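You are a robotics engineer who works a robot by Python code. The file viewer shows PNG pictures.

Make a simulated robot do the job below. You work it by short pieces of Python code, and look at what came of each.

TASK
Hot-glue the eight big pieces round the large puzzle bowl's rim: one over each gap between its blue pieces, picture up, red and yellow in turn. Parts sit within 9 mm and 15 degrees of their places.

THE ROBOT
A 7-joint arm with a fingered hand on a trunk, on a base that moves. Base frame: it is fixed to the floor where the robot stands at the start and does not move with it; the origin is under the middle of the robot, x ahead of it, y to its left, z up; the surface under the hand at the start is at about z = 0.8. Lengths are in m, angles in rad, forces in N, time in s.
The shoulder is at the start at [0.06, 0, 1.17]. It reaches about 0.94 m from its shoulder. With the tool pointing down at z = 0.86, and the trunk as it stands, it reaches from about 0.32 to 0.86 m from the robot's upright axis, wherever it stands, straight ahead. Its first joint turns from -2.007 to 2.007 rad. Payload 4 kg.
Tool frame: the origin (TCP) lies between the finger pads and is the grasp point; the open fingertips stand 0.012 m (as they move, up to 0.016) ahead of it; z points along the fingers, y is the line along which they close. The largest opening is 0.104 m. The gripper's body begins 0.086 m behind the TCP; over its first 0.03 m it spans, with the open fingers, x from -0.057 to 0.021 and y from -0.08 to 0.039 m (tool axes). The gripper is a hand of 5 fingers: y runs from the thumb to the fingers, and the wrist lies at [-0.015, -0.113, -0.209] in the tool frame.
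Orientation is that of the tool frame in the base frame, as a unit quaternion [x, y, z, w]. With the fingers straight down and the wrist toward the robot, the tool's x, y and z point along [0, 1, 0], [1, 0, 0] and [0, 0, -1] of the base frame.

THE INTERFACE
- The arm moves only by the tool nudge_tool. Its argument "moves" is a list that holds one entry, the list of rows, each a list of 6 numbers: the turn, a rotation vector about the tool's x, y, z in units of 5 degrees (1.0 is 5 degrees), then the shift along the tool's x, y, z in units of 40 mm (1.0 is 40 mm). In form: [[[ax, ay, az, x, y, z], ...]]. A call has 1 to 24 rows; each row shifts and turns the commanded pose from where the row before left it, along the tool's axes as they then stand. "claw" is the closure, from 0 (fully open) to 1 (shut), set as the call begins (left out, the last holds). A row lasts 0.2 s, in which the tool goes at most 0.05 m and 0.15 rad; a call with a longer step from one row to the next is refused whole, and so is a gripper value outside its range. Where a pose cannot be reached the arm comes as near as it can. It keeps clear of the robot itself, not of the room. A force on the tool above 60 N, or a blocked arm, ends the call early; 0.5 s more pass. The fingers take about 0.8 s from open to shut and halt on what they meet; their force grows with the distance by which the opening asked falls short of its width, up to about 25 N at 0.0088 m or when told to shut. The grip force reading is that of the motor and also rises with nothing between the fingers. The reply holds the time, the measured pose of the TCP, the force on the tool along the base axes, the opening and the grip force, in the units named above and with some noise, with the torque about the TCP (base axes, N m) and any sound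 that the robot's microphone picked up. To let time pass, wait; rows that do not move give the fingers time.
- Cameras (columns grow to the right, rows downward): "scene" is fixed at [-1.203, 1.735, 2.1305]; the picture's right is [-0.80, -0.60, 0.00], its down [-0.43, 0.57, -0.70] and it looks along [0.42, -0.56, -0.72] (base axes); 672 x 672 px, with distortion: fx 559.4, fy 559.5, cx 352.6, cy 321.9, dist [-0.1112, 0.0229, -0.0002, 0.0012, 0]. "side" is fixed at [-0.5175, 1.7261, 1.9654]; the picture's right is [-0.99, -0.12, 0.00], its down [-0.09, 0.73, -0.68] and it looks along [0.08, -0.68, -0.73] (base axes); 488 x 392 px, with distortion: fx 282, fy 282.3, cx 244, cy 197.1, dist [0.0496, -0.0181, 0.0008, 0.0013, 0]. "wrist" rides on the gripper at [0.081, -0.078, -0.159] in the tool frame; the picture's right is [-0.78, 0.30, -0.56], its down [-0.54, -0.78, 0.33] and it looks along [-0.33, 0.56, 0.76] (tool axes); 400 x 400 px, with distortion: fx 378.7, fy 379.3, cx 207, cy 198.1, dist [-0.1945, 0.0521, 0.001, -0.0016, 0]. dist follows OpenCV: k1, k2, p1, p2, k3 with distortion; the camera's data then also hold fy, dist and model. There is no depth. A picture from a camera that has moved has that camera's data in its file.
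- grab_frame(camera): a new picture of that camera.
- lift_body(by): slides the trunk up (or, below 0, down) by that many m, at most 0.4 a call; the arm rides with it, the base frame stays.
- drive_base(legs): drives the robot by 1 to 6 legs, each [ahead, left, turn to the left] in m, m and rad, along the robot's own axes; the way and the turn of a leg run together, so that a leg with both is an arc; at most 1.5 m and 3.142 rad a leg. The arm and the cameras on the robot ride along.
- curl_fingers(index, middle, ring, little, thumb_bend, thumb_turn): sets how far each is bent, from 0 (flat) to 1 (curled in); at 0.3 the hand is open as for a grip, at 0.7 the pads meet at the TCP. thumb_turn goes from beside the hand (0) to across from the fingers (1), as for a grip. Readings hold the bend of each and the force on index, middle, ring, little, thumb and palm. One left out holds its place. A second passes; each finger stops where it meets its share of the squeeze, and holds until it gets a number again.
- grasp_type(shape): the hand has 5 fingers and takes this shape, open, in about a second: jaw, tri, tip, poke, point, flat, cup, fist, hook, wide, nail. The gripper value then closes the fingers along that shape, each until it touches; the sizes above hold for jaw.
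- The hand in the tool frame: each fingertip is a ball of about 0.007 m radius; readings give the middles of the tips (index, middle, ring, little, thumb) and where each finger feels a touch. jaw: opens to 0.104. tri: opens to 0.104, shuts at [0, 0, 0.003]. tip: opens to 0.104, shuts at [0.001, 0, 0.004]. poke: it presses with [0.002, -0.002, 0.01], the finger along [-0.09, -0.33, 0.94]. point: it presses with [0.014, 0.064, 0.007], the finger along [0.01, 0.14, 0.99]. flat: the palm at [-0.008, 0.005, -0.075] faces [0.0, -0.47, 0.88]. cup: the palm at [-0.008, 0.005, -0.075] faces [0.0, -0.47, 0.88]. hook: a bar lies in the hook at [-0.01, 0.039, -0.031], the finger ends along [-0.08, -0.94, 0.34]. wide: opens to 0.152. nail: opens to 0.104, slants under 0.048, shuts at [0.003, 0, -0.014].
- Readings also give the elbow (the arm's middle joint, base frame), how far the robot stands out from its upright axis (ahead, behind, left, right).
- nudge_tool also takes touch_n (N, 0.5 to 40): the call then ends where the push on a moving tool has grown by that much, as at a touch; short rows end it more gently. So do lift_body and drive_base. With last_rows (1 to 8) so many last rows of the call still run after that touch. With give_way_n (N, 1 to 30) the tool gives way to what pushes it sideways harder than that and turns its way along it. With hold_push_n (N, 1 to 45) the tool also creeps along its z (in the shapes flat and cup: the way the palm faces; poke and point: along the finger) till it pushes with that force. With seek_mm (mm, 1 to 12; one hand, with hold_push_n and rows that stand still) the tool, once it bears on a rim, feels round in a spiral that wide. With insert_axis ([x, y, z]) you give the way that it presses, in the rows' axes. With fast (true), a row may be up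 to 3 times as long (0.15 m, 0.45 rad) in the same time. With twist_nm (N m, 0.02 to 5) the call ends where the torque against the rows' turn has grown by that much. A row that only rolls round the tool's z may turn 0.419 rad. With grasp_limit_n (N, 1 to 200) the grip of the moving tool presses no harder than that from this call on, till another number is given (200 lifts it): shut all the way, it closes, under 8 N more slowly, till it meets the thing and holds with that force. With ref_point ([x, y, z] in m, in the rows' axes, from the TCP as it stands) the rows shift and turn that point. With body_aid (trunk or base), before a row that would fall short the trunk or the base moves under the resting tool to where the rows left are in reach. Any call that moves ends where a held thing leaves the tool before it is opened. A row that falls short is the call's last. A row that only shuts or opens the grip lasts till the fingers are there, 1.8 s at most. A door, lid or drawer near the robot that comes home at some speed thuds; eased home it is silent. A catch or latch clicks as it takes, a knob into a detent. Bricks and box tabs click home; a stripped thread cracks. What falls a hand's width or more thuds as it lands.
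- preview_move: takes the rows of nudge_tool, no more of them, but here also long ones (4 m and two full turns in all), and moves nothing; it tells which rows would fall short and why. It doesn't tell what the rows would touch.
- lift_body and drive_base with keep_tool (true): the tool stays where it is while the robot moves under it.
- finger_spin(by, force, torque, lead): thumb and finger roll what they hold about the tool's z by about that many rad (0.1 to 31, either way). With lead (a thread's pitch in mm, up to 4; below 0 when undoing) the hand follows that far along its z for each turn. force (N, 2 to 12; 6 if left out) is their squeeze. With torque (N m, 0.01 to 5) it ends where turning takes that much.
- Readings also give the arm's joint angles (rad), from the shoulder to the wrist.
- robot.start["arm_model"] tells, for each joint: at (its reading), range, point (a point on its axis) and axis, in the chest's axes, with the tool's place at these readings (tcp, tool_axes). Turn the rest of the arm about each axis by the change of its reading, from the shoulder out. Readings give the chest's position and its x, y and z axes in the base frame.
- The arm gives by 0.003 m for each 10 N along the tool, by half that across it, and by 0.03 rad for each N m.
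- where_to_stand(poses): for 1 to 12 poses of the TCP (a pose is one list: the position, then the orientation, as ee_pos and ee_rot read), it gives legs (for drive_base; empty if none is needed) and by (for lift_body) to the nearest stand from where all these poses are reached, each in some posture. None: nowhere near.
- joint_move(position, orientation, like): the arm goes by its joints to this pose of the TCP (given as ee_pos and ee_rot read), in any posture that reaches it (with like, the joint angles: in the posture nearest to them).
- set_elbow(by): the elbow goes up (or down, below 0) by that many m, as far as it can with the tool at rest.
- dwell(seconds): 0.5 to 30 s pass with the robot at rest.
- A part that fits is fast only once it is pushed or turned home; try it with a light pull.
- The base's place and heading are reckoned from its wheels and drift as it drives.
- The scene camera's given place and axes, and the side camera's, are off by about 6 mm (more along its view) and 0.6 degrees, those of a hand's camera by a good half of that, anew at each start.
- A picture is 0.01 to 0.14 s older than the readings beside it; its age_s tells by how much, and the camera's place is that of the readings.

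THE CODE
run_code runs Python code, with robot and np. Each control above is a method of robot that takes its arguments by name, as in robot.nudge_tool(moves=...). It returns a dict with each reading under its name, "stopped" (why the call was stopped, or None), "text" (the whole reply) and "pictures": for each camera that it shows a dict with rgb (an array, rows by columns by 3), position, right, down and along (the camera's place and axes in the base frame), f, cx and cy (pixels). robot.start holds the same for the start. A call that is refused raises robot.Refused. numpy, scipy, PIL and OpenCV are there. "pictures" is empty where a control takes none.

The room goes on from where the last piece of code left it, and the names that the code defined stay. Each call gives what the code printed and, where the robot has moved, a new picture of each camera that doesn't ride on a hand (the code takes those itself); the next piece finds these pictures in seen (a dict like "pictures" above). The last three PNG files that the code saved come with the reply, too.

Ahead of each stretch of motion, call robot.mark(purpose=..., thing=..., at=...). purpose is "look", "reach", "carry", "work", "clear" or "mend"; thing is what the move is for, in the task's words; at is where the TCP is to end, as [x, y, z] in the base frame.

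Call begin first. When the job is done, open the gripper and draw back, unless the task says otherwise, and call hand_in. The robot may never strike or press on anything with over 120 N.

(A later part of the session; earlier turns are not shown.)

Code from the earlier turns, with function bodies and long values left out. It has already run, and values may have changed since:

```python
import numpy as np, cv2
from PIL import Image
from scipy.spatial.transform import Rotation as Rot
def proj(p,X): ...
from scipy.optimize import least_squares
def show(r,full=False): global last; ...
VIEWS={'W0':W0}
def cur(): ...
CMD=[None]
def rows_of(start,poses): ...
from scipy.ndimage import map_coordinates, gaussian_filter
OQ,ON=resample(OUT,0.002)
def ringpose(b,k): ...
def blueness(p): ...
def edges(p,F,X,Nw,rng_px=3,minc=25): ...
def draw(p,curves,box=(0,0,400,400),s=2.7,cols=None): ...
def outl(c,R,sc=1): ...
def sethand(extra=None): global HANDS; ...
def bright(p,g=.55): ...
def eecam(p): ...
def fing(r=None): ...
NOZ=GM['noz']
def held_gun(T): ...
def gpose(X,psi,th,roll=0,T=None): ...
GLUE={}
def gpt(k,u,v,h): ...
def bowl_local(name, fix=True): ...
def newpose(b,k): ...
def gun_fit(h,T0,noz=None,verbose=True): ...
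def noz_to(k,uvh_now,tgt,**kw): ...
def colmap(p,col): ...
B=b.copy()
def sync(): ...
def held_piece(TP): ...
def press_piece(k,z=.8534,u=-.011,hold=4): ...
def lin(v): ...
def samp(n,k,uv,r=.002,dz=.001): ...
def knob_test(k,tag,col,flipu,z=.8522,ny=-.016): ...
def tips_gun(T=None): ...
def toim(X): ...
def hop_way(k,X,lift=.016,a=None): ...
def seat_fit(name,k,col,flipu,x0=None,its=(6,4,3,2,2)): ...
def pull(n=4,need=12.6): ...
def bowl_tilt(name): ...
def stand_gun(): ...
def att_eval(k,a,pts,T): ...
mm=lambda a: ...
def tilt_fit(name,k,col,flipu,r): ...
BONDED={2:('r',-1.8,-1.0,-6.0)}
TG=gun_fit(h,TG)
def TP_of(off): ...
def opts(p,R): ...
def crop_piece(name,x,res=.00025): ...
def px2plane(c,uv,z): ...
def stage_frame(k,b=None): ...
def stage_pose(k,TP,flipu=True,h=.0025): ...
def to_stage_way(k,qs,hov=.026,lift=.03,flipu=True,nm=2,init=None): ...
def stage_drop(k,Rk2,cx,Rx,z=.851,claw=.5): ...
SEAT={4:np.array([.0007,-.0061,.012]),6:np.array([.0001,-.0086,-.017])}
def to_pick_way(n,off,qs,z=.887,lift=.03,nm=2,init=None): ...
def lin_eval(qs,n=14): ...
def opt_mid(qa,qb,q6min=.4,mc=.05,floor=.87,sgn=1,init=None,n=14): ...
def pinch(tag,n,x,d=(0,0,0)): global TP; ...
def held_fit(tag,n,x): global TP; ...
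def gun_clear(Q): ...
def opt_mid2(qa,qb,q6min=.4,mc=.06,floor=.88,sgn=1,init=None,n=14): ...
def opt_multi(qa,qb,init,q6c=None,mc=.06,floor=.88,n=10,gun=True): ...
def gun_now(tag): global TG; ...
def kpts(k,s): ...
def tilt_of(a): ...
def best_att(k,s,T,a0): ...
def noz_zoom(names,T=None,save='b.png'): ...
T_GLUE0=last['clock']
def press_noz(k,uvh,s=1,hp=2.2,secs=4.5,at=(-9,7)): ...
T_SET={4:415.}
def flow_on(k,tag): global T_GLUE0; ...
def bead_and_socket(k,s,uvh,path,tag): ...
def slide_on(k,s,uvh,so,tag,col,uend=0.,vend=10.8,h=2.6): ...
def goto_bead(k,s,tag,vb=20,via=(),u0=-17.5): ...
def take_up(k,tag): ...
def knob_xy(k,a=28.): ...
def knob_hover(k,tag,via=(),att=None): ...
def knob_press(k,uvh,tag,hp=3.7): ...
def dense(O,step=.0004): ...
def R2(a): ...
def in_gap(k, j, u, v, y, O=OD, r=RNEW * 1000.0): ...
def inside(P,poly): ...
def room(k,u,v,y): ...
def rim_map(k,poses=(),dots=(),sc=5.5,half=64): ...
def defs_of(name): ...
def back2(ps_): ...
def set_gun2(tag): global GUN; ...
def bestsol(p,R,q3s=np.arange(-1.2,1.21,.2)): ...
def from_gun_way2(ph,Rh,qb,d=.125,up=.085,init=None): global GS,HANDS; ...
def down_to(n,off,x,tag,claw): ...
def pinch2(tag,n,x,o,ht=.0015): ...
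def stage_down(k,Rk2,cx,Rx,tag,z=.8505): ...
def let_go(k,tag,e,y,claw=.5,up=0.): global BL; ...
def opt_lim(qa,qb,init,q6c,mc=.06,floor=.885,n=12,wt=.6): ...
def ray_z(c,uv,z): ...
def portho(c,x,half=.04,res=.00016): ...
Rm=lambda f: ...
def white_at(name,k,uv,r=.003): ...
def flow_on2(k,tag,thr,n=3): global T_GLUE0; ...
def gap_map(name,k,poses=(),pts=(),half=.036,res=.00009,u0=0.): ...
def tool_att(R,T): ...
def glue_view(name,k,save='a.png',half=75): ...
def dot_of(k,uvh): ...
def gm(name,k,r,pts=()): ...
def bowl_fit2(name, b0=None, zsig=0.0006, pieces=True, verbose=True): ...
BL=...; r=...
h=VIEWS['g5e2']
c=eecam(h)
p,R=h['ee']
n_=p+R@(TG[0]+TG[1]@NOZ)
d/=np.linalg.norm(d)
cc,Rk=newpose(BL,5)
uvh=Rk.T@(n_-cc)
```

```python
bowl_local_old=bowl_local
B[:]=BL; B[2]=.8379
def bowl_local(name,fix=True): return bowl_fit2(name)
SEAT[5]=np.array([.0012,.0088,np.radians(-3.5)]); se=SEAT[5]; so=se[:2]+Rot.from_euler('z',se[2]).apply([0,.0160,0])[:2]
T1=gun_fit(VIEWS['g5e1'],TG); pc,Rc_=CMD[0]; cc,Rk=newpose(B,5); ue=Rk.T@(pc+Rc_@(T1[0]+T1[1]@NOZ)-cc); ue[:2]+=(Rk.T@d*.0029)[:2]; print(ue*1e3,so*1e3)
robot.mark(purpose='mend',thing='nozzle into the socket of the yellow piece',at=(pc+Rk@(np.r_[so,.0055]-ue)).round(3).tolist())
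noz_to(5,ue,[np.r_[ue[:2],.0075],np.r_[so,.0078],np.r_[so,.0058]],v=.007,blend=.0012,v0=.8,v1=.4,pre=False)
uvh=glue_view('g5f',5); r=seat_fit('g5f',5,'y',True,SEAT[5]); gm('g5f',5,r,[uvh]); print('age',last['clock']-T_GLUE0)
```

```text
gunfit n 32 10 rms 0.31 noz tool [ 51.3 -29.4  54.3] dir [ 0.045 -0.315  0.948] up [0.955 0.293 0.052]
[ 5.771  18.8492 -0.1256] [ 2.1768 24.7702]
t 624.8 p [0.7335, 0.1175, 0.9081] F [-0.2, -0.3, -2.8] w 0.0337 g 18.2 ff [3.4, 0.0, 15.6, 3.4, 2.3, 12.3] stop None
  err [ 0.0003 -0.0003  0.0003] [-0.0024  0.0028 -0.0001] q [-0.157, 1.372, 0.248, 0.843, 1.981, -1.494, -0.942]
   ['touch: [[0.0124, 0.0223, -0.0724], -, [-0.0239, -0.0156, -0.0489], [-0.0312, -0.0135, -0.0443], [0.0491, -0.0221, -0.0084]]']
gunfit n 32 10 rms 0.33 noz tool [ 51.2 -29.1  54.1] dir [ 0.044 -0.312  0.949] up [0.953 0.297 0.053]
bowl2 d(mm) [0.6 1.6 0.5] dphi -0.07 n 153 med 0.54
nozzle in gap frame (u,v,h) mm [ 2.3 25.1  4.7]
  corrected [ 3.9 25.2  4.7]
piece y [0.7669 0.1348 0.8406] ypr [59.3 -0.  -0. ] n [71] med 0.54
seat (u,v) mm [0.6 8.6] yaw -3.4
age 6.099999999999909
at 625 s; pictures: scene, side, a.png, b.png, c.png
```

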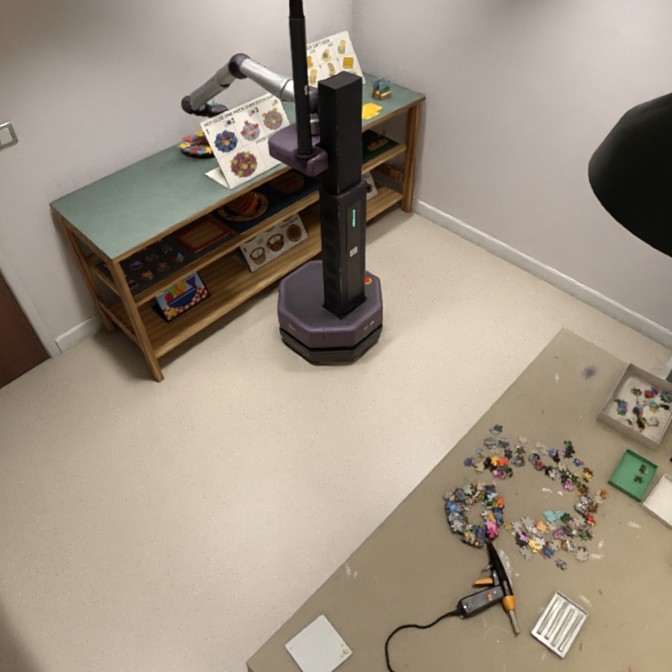

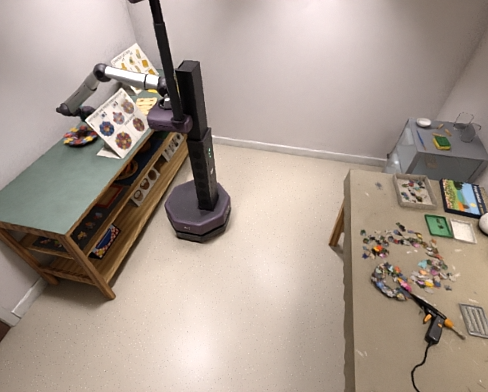

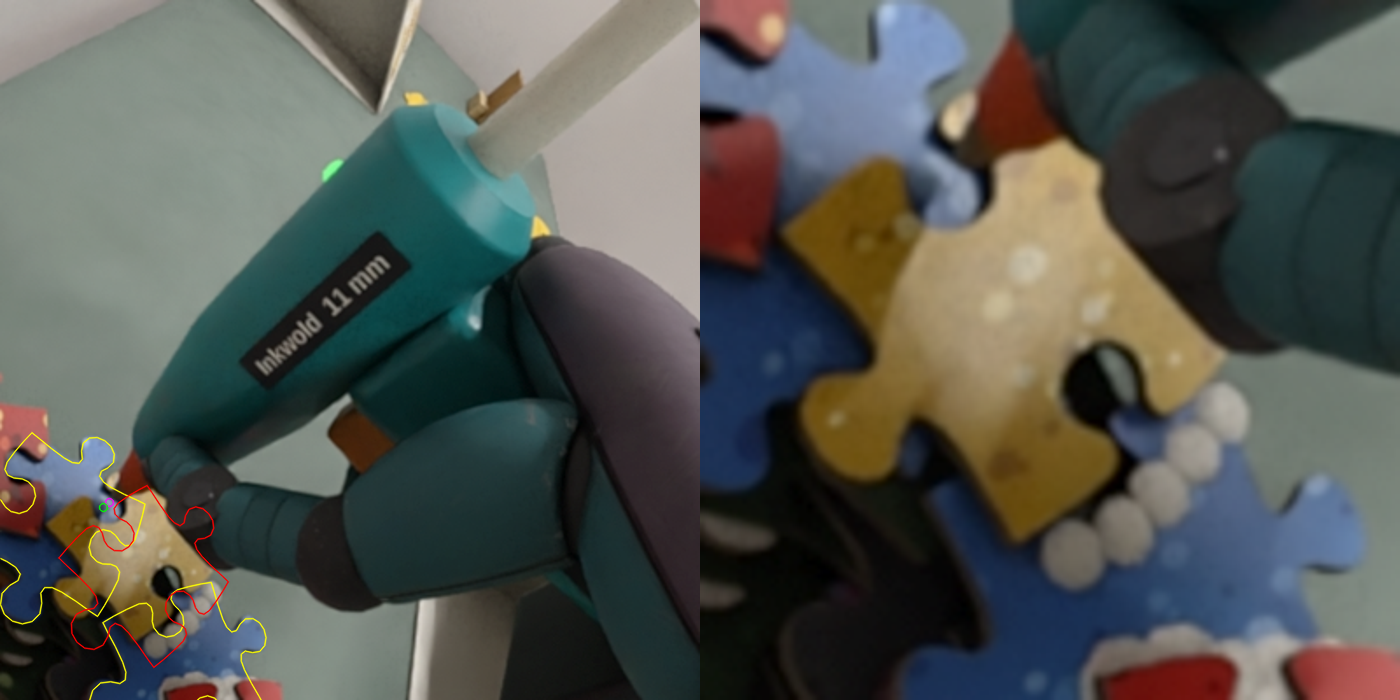

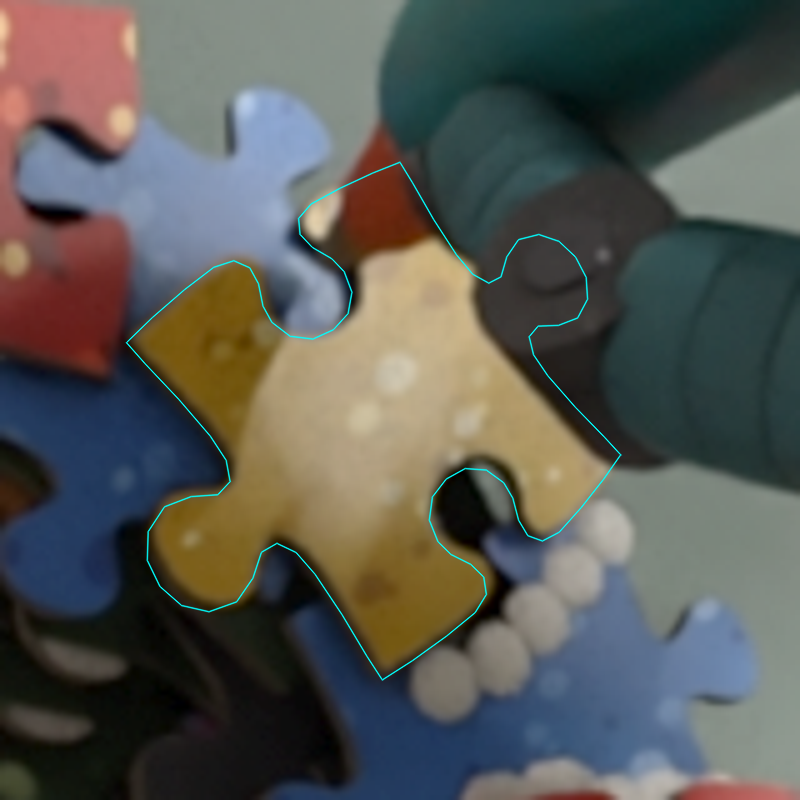

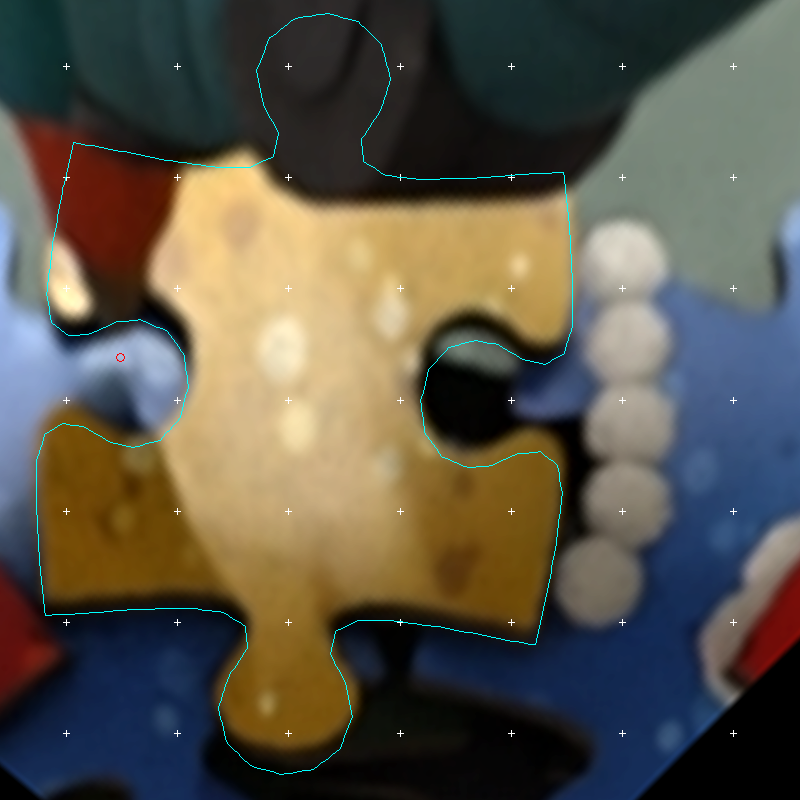

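```python
B[:]=BL; B[2]=.8379; SEAT[5]=np.array([.001,.0086,np.radians(-3.4)])
robot.mark(purpose='carry',thing='yellow piece onto the hot glue',at=(CMD[0][0]+newpose(B,5)[1]@(mm([.4,10.4,2.9])-uvh)).round(3).tolist())
noz_to(5,uvh,mm([[1.9,25,4.3],[1.7,24.2,2.9],[.3,10.3,2.9]]),v=.005,blend=.001,v0=.6,v1=.7,pre=False,hold=1)
uvh=glue_view('g5g',5); print('age',last['clock']-T_GLUE0); fing(); T_SET[5]=last['clock']
r=seat_fit('g5g',5,'y',True,[0,0,-.05],its=(8,6,4,3,2,2)); gm('g5g',5,r,[uvh])
```

```text
t 626.3 p [0.7217, 0.1265, 0.9053] F [0.4, -0.3, -2.8] w 0.0337 g 18.4 ff [3.4, 0.1, 15.5, 3.1, 2.3, 12.6] stop None
  err [ 0.0001 -0.0013 -0.0007] [-0.0024  0.0011  0.0022] q [-0.166, 1.347, 0.255, 0.908, 1.981, -1.491, -0.897]
   ['touch: [[0.0118, 0.0218, -0.0728], -, [-0.024, -0.0159, -0.0491], [-0.0307, -0.0139, -0.0456], [0.0493, -0.0216, -0.0076]]']
gunfit n 32 10 rms 0.36 noz tool [ 51.3 -29.2  54.3] dir [ 0.045 -0.315  0.948] up [0.954 0.296 0.053]
bowl2 d(mm) [ 0.3 -0.6  0.1] dphi 0.03 n 165 med 0.46
nozzle in gap frame (u,v,h) mm [-1.1 10.5  2.9]
  corrected [ 0.5 10.5  2.9]
age 7.599999999999909
  t 626.3 bend [0.82, 0.81, 0.92, 0.88, 0.48, 0.7] ff [3.4, 0.1, 15.5, 3.1, 2.3, 12.6] F [0.4, -0.3, -2.8] tq [-0.13, -0.13, -0.01] 
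   tips [[0.005, -0.0142, -0.0187], [-0.0106, -0.0154, -0.0185], [-0.0225, -0.0169, -0.0482], [-0.0336, -0.0157, -0.0455], [0.0502, -0.0282, -0.0092]] 
   touch: [[0.0118, 0.0218, -0.0728], -, [-0.024, -0.0159, -0.0491], [-0.0307, -0.0139, -0.0456], [0.0493, -0.0216, -0.0076]]
piece y [0.7622 0.1376 0.8403] ypr [57.5  0.   0. ] n [23] med 0.20
seat (u,v) mm [-0.1  2.5] yaw -5.3
at 626 s; pictures: scene, side, a.png, b.png, c.png
```

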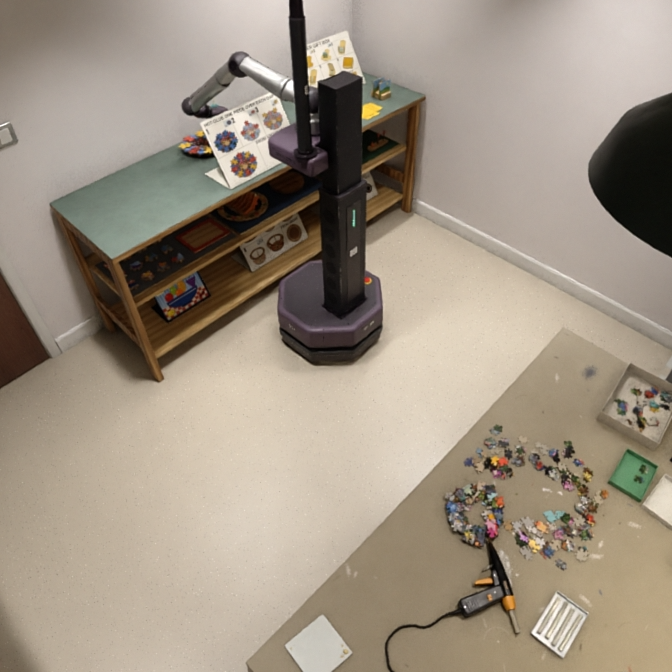

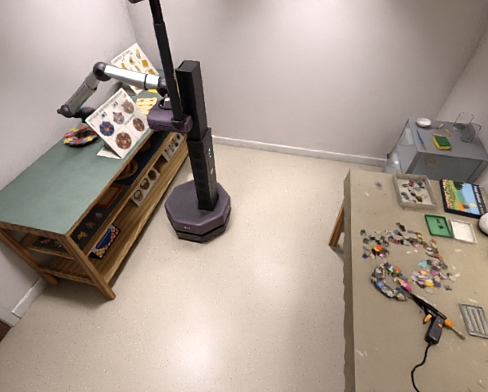

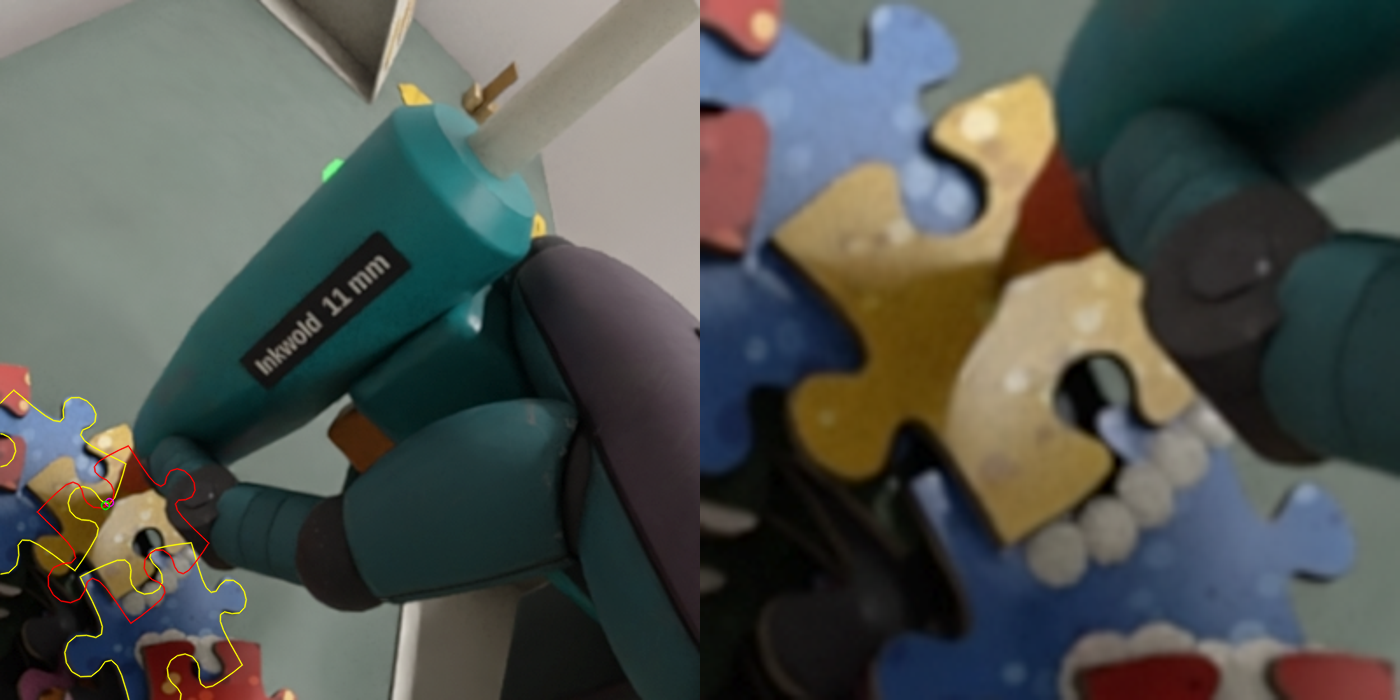

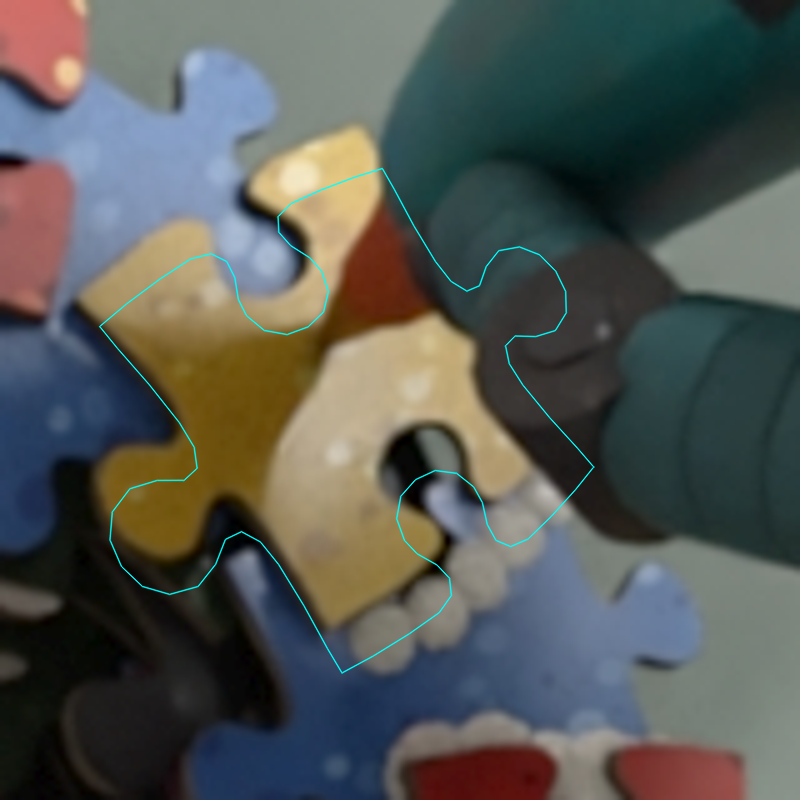

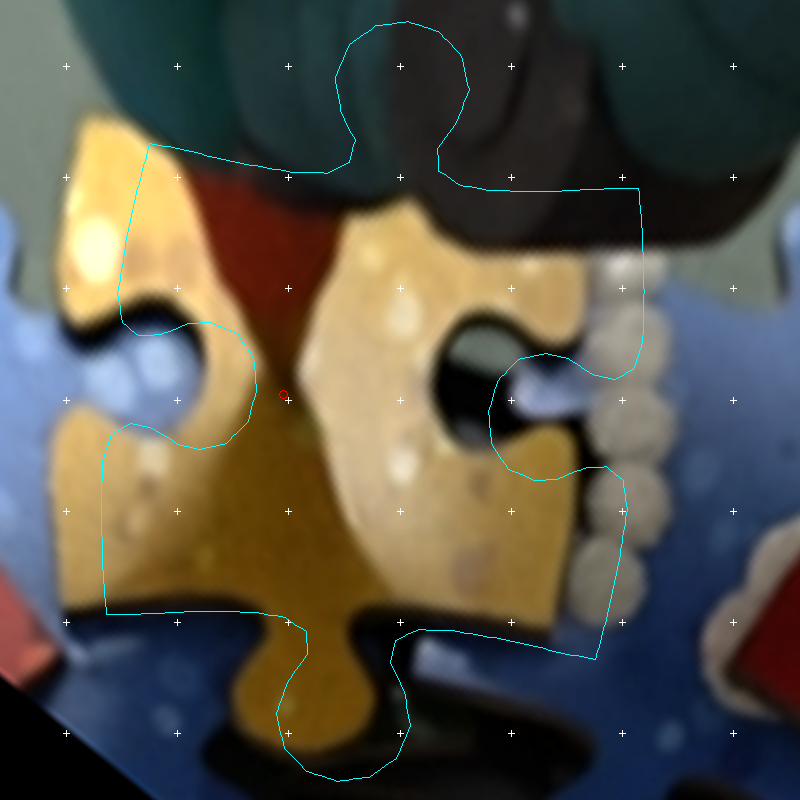

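```python
def noz_rows(k,uvh,pts,**kw):
    Rk=newpose(B,k)[1]; p,R=CMD[0]; ps=[(p+Rk@(np.array(t)*1e-3-uvh),R) for t in pts]
    r=robot.nudge_tool(moves=[rows_of((p,R),ps)],**kw); show(r); CMD[0]=ps[-1]
    if r['stopped']: CMD[0]=None; sync()
    else: print('  err',((cur()[0]-ps[-1][0])*1e3).round(1))
    return r
robot.mark(purpose='mend',thing='yellow piece onto the hot glue',at=(CMD[0][0]+newpose(B,5)[1]@(mm([.3,10.3,1.3])-uvh)).round(3).tolist())
noz_rows(5,uvh,[(.6,11.5,5.2),(1.4,19,5.3),(1.9,24,4.8),(1.9,24.6,2.6),(1.9,24.4,1.1),(1.7,22,1.1),(1.2,17.5,1.15),(.7,13.5,1.2),(.3,10.2,1.3),(.3,10.2,1.3)])
uvh=glue_view('g5h',5); print('age',last['clock']-T_GLUE0); fing(); T_SET[5]=last['clock']
r=seat_fit('g5h',5,'y',True,[0,0,-.05],its=(8,6,4,3,2,2)); gm('g5h',5,r,[uvh])
```

```text
t 628.5 p [0.7208, 0.128, 0.9044] F [0.4, 1.2, -3.8] w 0.0337 g 18.3 ff [3.4, 0.0, 15.5, 3.2, 2.3, 12.3] stop None
  err [-0.7 -0.2 -0.1]
gunfit n 32 10 rms 0.36 noz tool [ 51.2 -28.6  54.3] dir [ 0.044 -0.309  0.95 ] up [0.954 0.296 0.052]
bowl2 d(mm) [-0.6 -0.9  0.1] dphi -0.05 n 169 med 0.47
nozzle in gap frame (u,v,h) mm [-0.7 10.1  1.4]
  corrected [ 0.9 10.1  1.4]
age 9.799999999999955
  t 628.5 bend [0.82, 0.81, 0.92, 0.88, 0.48, 0.7] ff [3.4, 0.0, 15.5, 3.2, 2.3, 12.3] F [0.4, 1.2, -3.8] tq [-0.12, -0.17, -0.02] 
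   tips [[0.005, -0.0142, -0.0187], [-0.0106, -0.0154, -0.0185], [-0.0225, -0.0169, -0.0482], [-0.0336, -0.0157, -0.0455], [0.0502, -0.0282, -0.0092]] 
   touch: [[0.012, 0.0223, -0.0736], -, [-0.0233, -0.0169, -0.049], [-0.0309, -0.0147, -0.0449], [0.0488, -0.0221, -0.0079]]
piece y [0.7572 0.1395 0.8403] ypr [59.7 -0.  -0. ] n [63] med 0.53
seat (u,v) mm [-0.2 -2. ] yaw -3.0
at 629 s; pictures: scene, side, a.png, b.png, c.png
```

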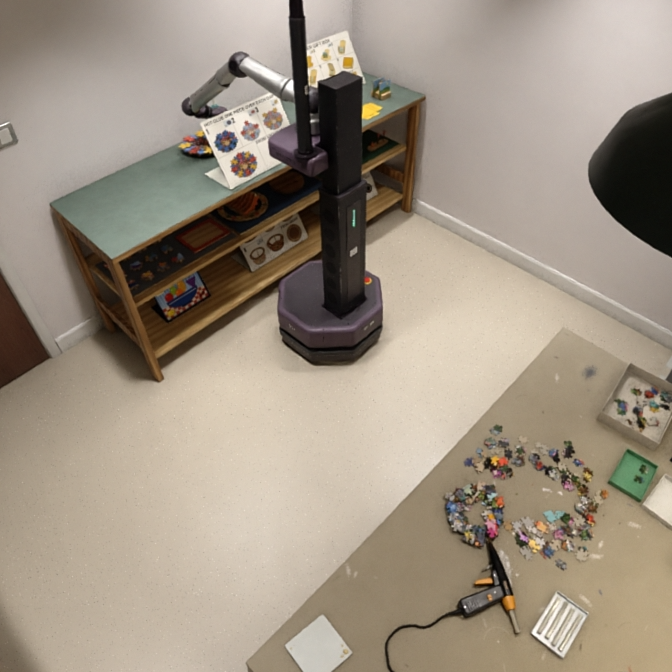

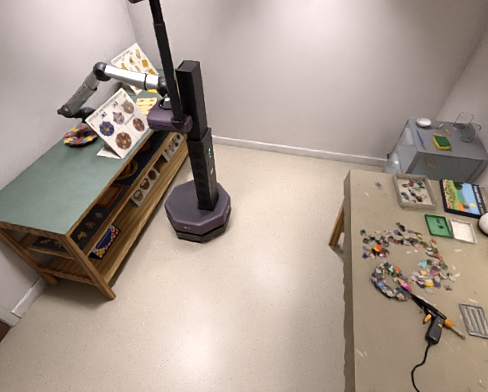

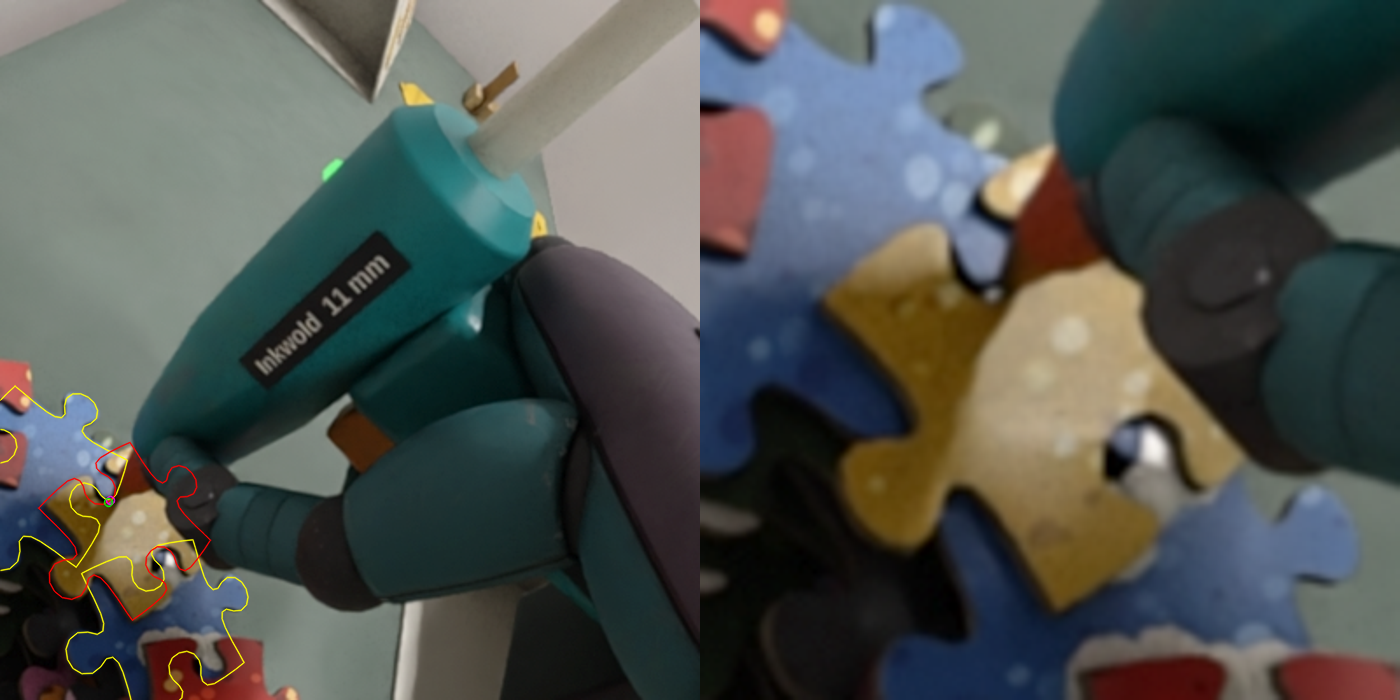

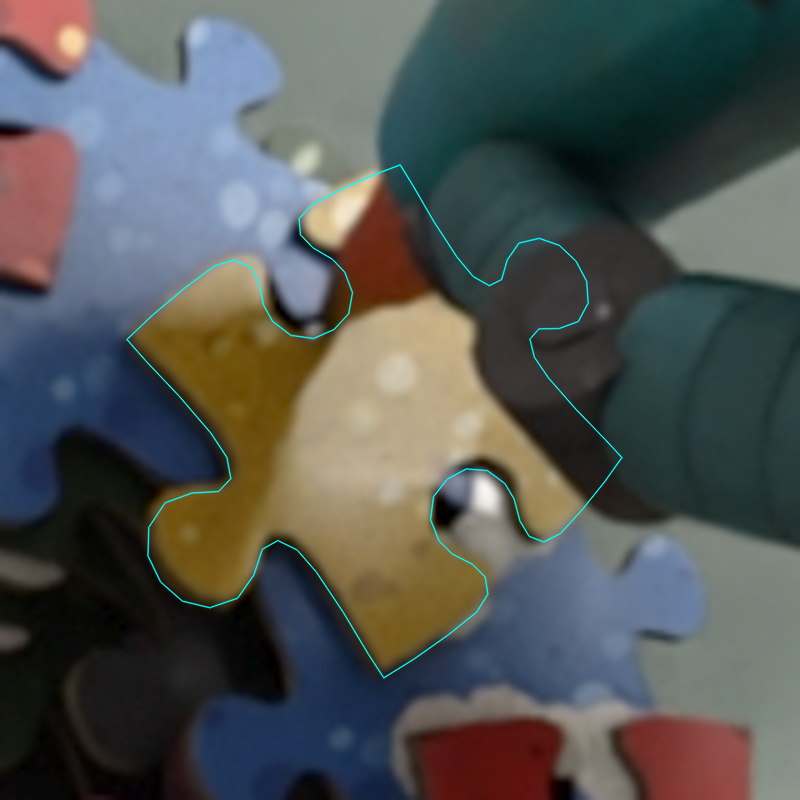

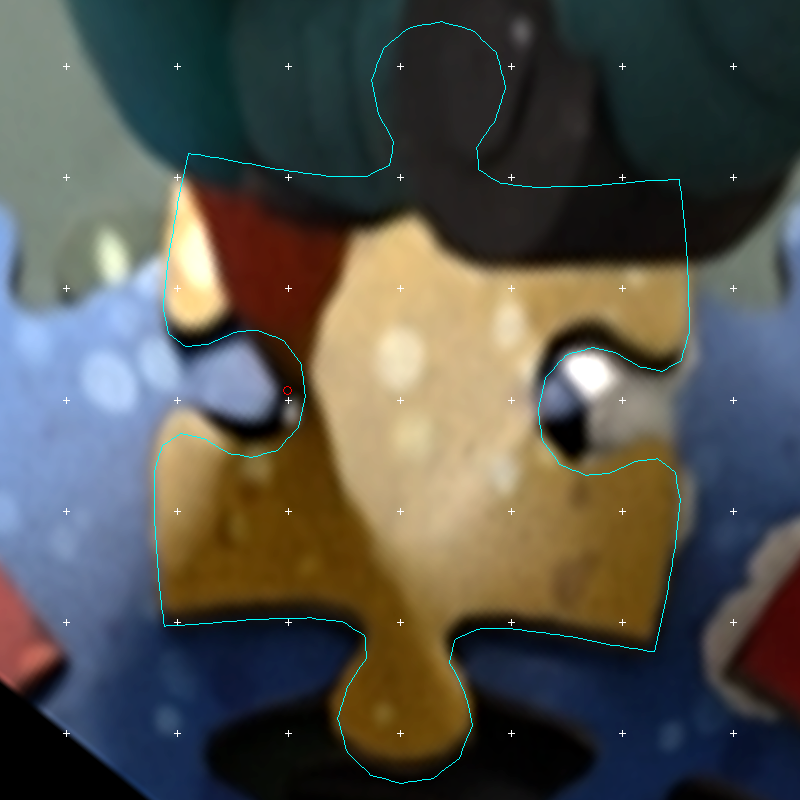

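```python
press_noz(5,uvh,s=-1,hp=2.0,at=(-9,9))
uvh=glue_view('g5i',5); tips_gun(); r=seat_fit('g5i',5,'y',True,r,its=(5,4,3,2,2)); print('age',last['clock']-T_GLUE0); gm('g5i',5,r,[uvh])
```

```text
t 630.5 p [0.7075, 0.1446, 0.9052] F [-0.9, -0.1, -2.3] w 0.0337 g 18.5 ff [3.4, 0.1, 15.4, 3.1, 2.1, 13.2] stop None
  err [-0.0015 -0.0011  0.0002] [-0.0025 -0.0012  0.0005] q [-0.195, 1.319, 0.248, 0.965, 2.005, -1.494, -0.852]
   ['touch: [[0.0118, 0.022, -0.073], -, [-0.0234, -0.0168, -0.049], [-0.0315, -0.0137, -0.0454], [0.0491, -0.0214, -0.0088]]']
  t 630.5 bend [0.82, 0.81, 0.92, 0.88, 0.48, 0.7] ff [3.4, 0.1, 15.4, 3.1, 2.1, 13.2] F [-0.35, 0.08, -2.79] tq [-0.14, -0.18, 0.01] 
   tips [[0.005, -0.0142, -0.0187], [-0.0106, -0.0154, -0.0185], [-0.0225, -0.0169, -0.0482], [-0.0336, -0.0157, -0.0455], [0.0502, -0.0282, -0.0092]] 
   touch: [[0.0118, 0.022, -0.073], -, [-0.0234, -0.0168, -0.049], [-0.0315, -0.0137, -0.0454], [0.0491, -0.0214, -0.0088]]
t 635.0 p [0.7077, 0.1447, 0.905] F [0.5, -0.3, -1.7] w 0.0337 g 18.6 ff [3.4, 0.0, 15.5, 3.3, 2.1, 13.4] stop None
  t 635.0 bend [0.82, 0.81, 0.92, 0.88, 0.48, 0.7] ff [3.4, 0.0, 15.5, 3.3, 2.1, 13.4] F [-0.2, -0.08, -1.67] tq [-0.13, -0.2, 0.02] 
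   tips [[0.005, -0.0142, -0.0187], [-0.0106, -0.0154, -0.0185], [-0.0225, -0.0169, -0.0482], [-0.0336, -0.0157, -0.0455], [0.0502, -0.0282, -0.0092]] 
   touch: [[0.0112, 0.0217, -0.0724], -, [-0.0247, -0.0159, -0.0489], [-0.0306, -0.0136, -0.0458], [0.0487, -0.0217, -0.0072]]
gunfit n 32 10 rms 0.42 noz tool [ 51.5 -28.3  54.2] dir [ 0.046 -0.308  0.95 ] up [0.953 0.299 0.05 ]
bowl2 d(mm) [-0.6 -0.4  0.1] dphi 0.15 n 182 med 0.41
nozzle in gap frame (u,v,h) mm [-11.1  -8.6   3.7]
  corrected [-9.5 -8.5  3.7]
tau -17.9 pitch 2.7 tips in gun [[37.0, -4.3, 91.6], [36.8, -7.9, 76.4], [8.5, -1.0, 63.1], [10.2, -6.3, 53.0], [52.4, 19.0, 131.0]]
piece y [0.7577 0.1394 0.8403] ypr [60.  0. -0.] n [63] med 0.44
seat (u,v) mm [ 0.1 -1.6] yaw -2.9
age 16.299999999999955
at 635 s; pictures: scene, side, a.png, b.png, c.png
```

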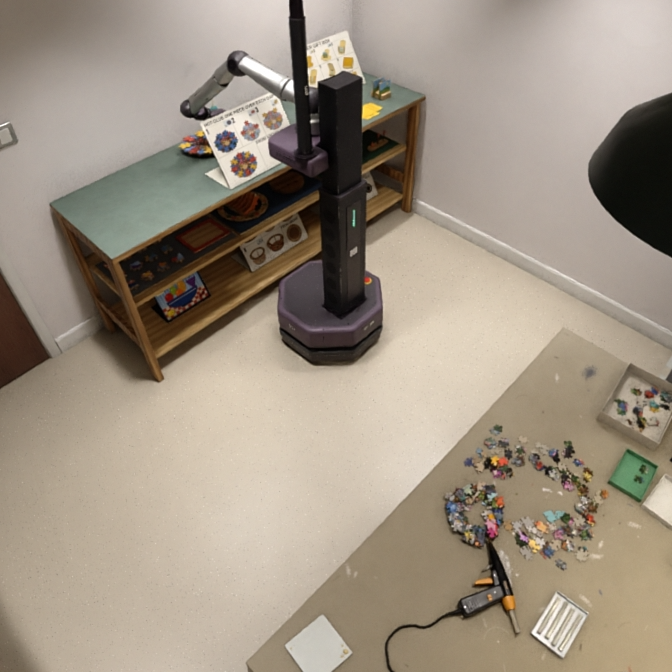

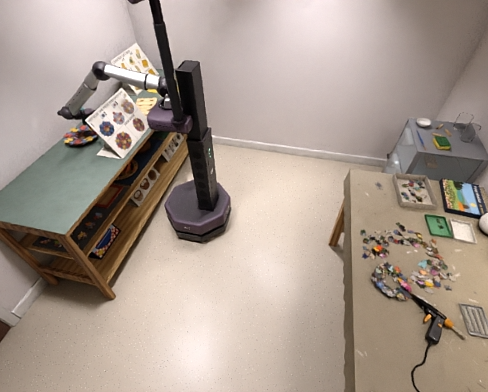

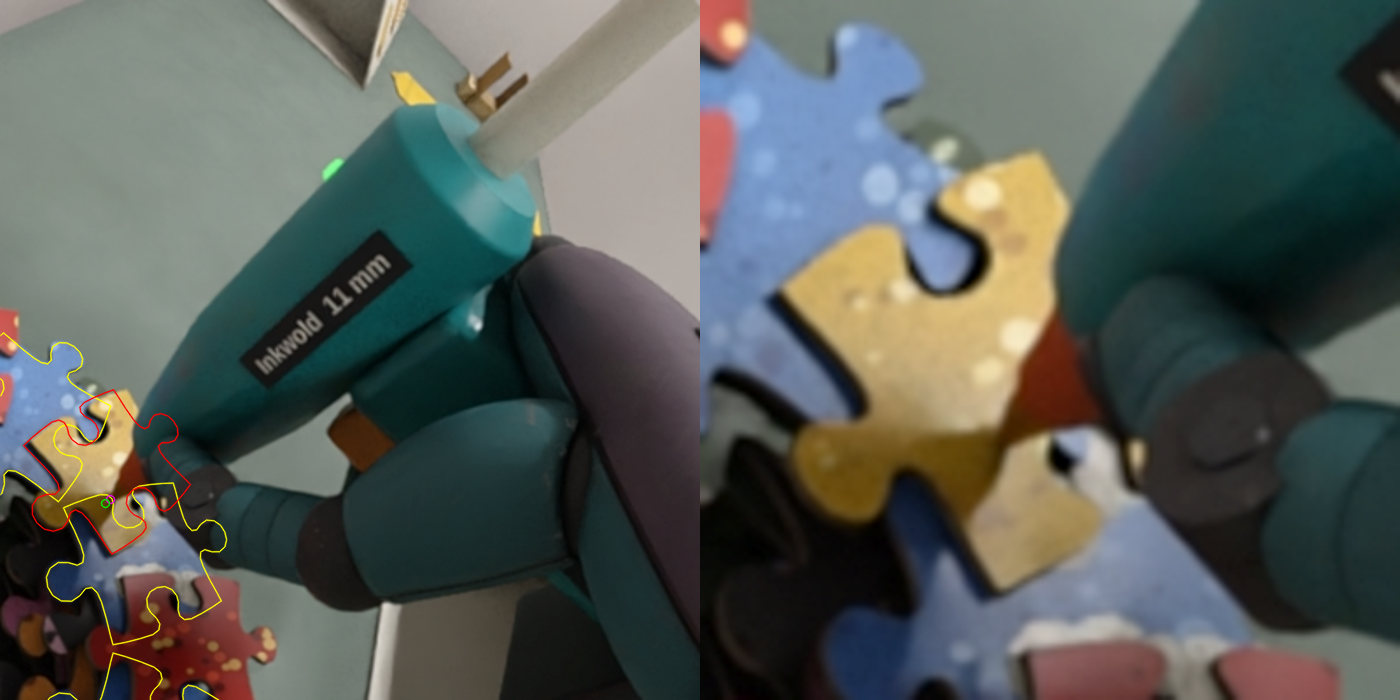

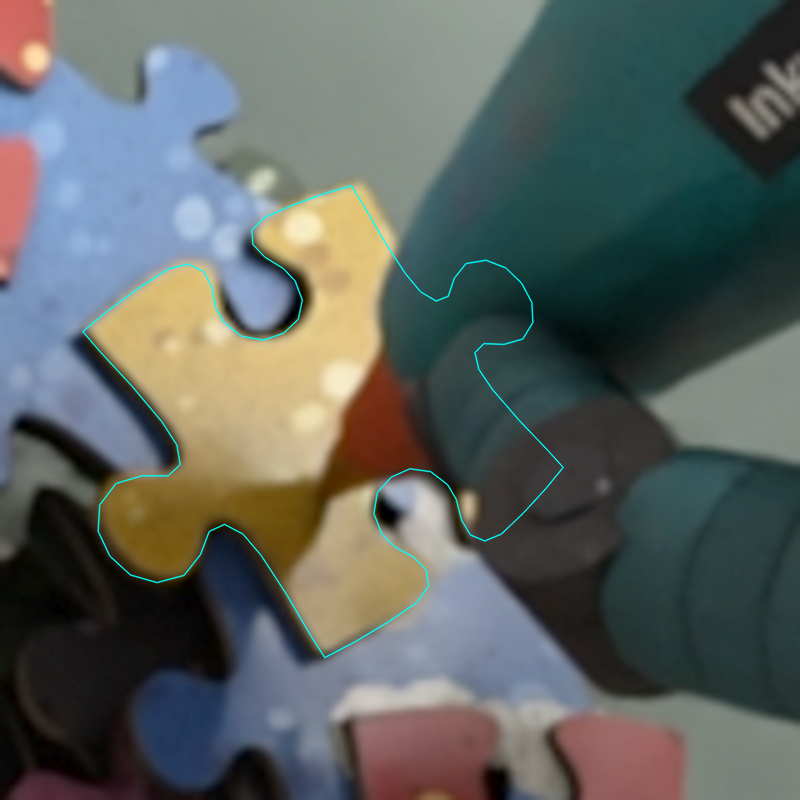

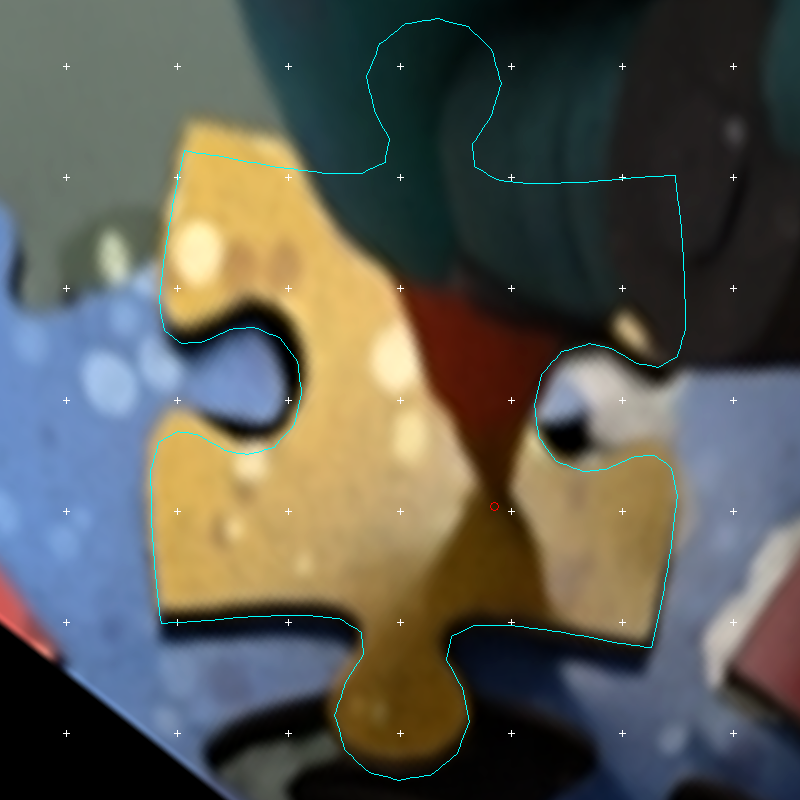

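```python
BONDED[5]=('y',0.3,-1.8,-3.0)
B[:]=BL; B[2]=.8379
TGP=gun_fit(VIEWS['g5d'],TG); sethand(held_gun(TG))
GLUE[7]=best_att(7,1,TGP,GLUE[7]+[0,.3,.3])
uvh=goto_bead(7,1,'g7a',vb=19.7,u0=-18.5,via=[gpose(gpt(6,-.03,0,.024),0,91,1,TGP)]); fing()
r=seat_fit('g7a',7,'y',True,SEAT[7]); gm('g7a',7,r,[dot_of(7,uvh)])
```

```text
gunfit n 32 10 rms 0.37 noz tool [ 51.5 -31.3  52.8] dir [ 0.048 -0.326  0.944] up [0.958 0.281 0.048]
7 1 [15. 90. -0.] tilt 0.0 err 0.0000 card 0.050 wall 0.030 q4 0.68 q6 -0.98
9 rows; ikerr 0.0002 clear card/wall/table/bowl [0.0519 0.0585 0.0453 0.0054] q [-0.21  1.35  0.21  0.88  1.71 -1.07 -1.15] maxdq [0.01 0.02 0.01 0.04 0.05 0.07 0.05] q2max 1.35
t 637.7 p [0.8313, 0.1652, 0.9085] F [0.2, 0.2, -3.5] w 0.0334 g 18.4 ff [3.5, 0.0, 15.6, 3.2, 2.2, 12.5] stop None
  err [ 0.0009 -0.0003 -0.0009] [ 0.0049  0.0022 -0.0044] q [-0.197, 1.356, 0.232, 0.873, 1.702, -1.082, -1.161]
   ['touch: [[0.0115, 0.0217, -0.0729], -, [-0.0244, -0.0155, -0.0489], [-0.0313, -0.0136, -0.0451], [0.0488, -0.022, -0.0079]]']
gunfit n 32 11 rms 0.40 noz tool [ 50.9 -28.1  54.2] dir [ 0.041 -0.303  0.952] up [0.951 0.303 0.056]
bowl2 d(mm) [ 1.1 -0.9  0. ] dphi 0.10 n 311 med 0.53
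nozzle in gap frame (u,v,h) mm [-16.7  17.9   7.9]
  corrected [-15.7  16.7   7.9]
tau -17.6 pitch 2.3 tips in gun [[37.3, -4.7, 91.8], [37.2, -8.4, 76.6], [8.9, -1.8, 63.2], [10.7, -7.0, 53.1], [52.4, 18.9, 131.1]]
  t 637.7 bend [0.82, 0.81, 0.92, 0.88, 0.48, 0.7] ff [3.5, 0.0, 15.6, 3.2, 2.2, 12.5] F [0.2, 0.2, -3.5] tq [-0.02, -0.19, 0.0] 
   tips [[0.005, -0.0142, -0.0187], [-0.0106, -0.0154, -0.0185], [-0.0225, -0.0169, -0.0482], [-0.0336, -0.0157, -0.0455], [0.0502, -0.0282, -0.0092]] 
   touch: [[0.0115, 0.0217, -0.0729], -, [-0.0244, -0.0155, -0.0489], [-0.0313, -0.0136, -0.0451], [0.0488, -0.022, -0.0079]]
piece y [0.8713 0.1685 0.8402] ypr [151.4   0.   -0. ] n [56] med 0.31
seat (u,v) mm [ 0.3 -6.7] yaw -1.6
at 638 s; pictures: scene, side, a.png, b.png, c.png
```

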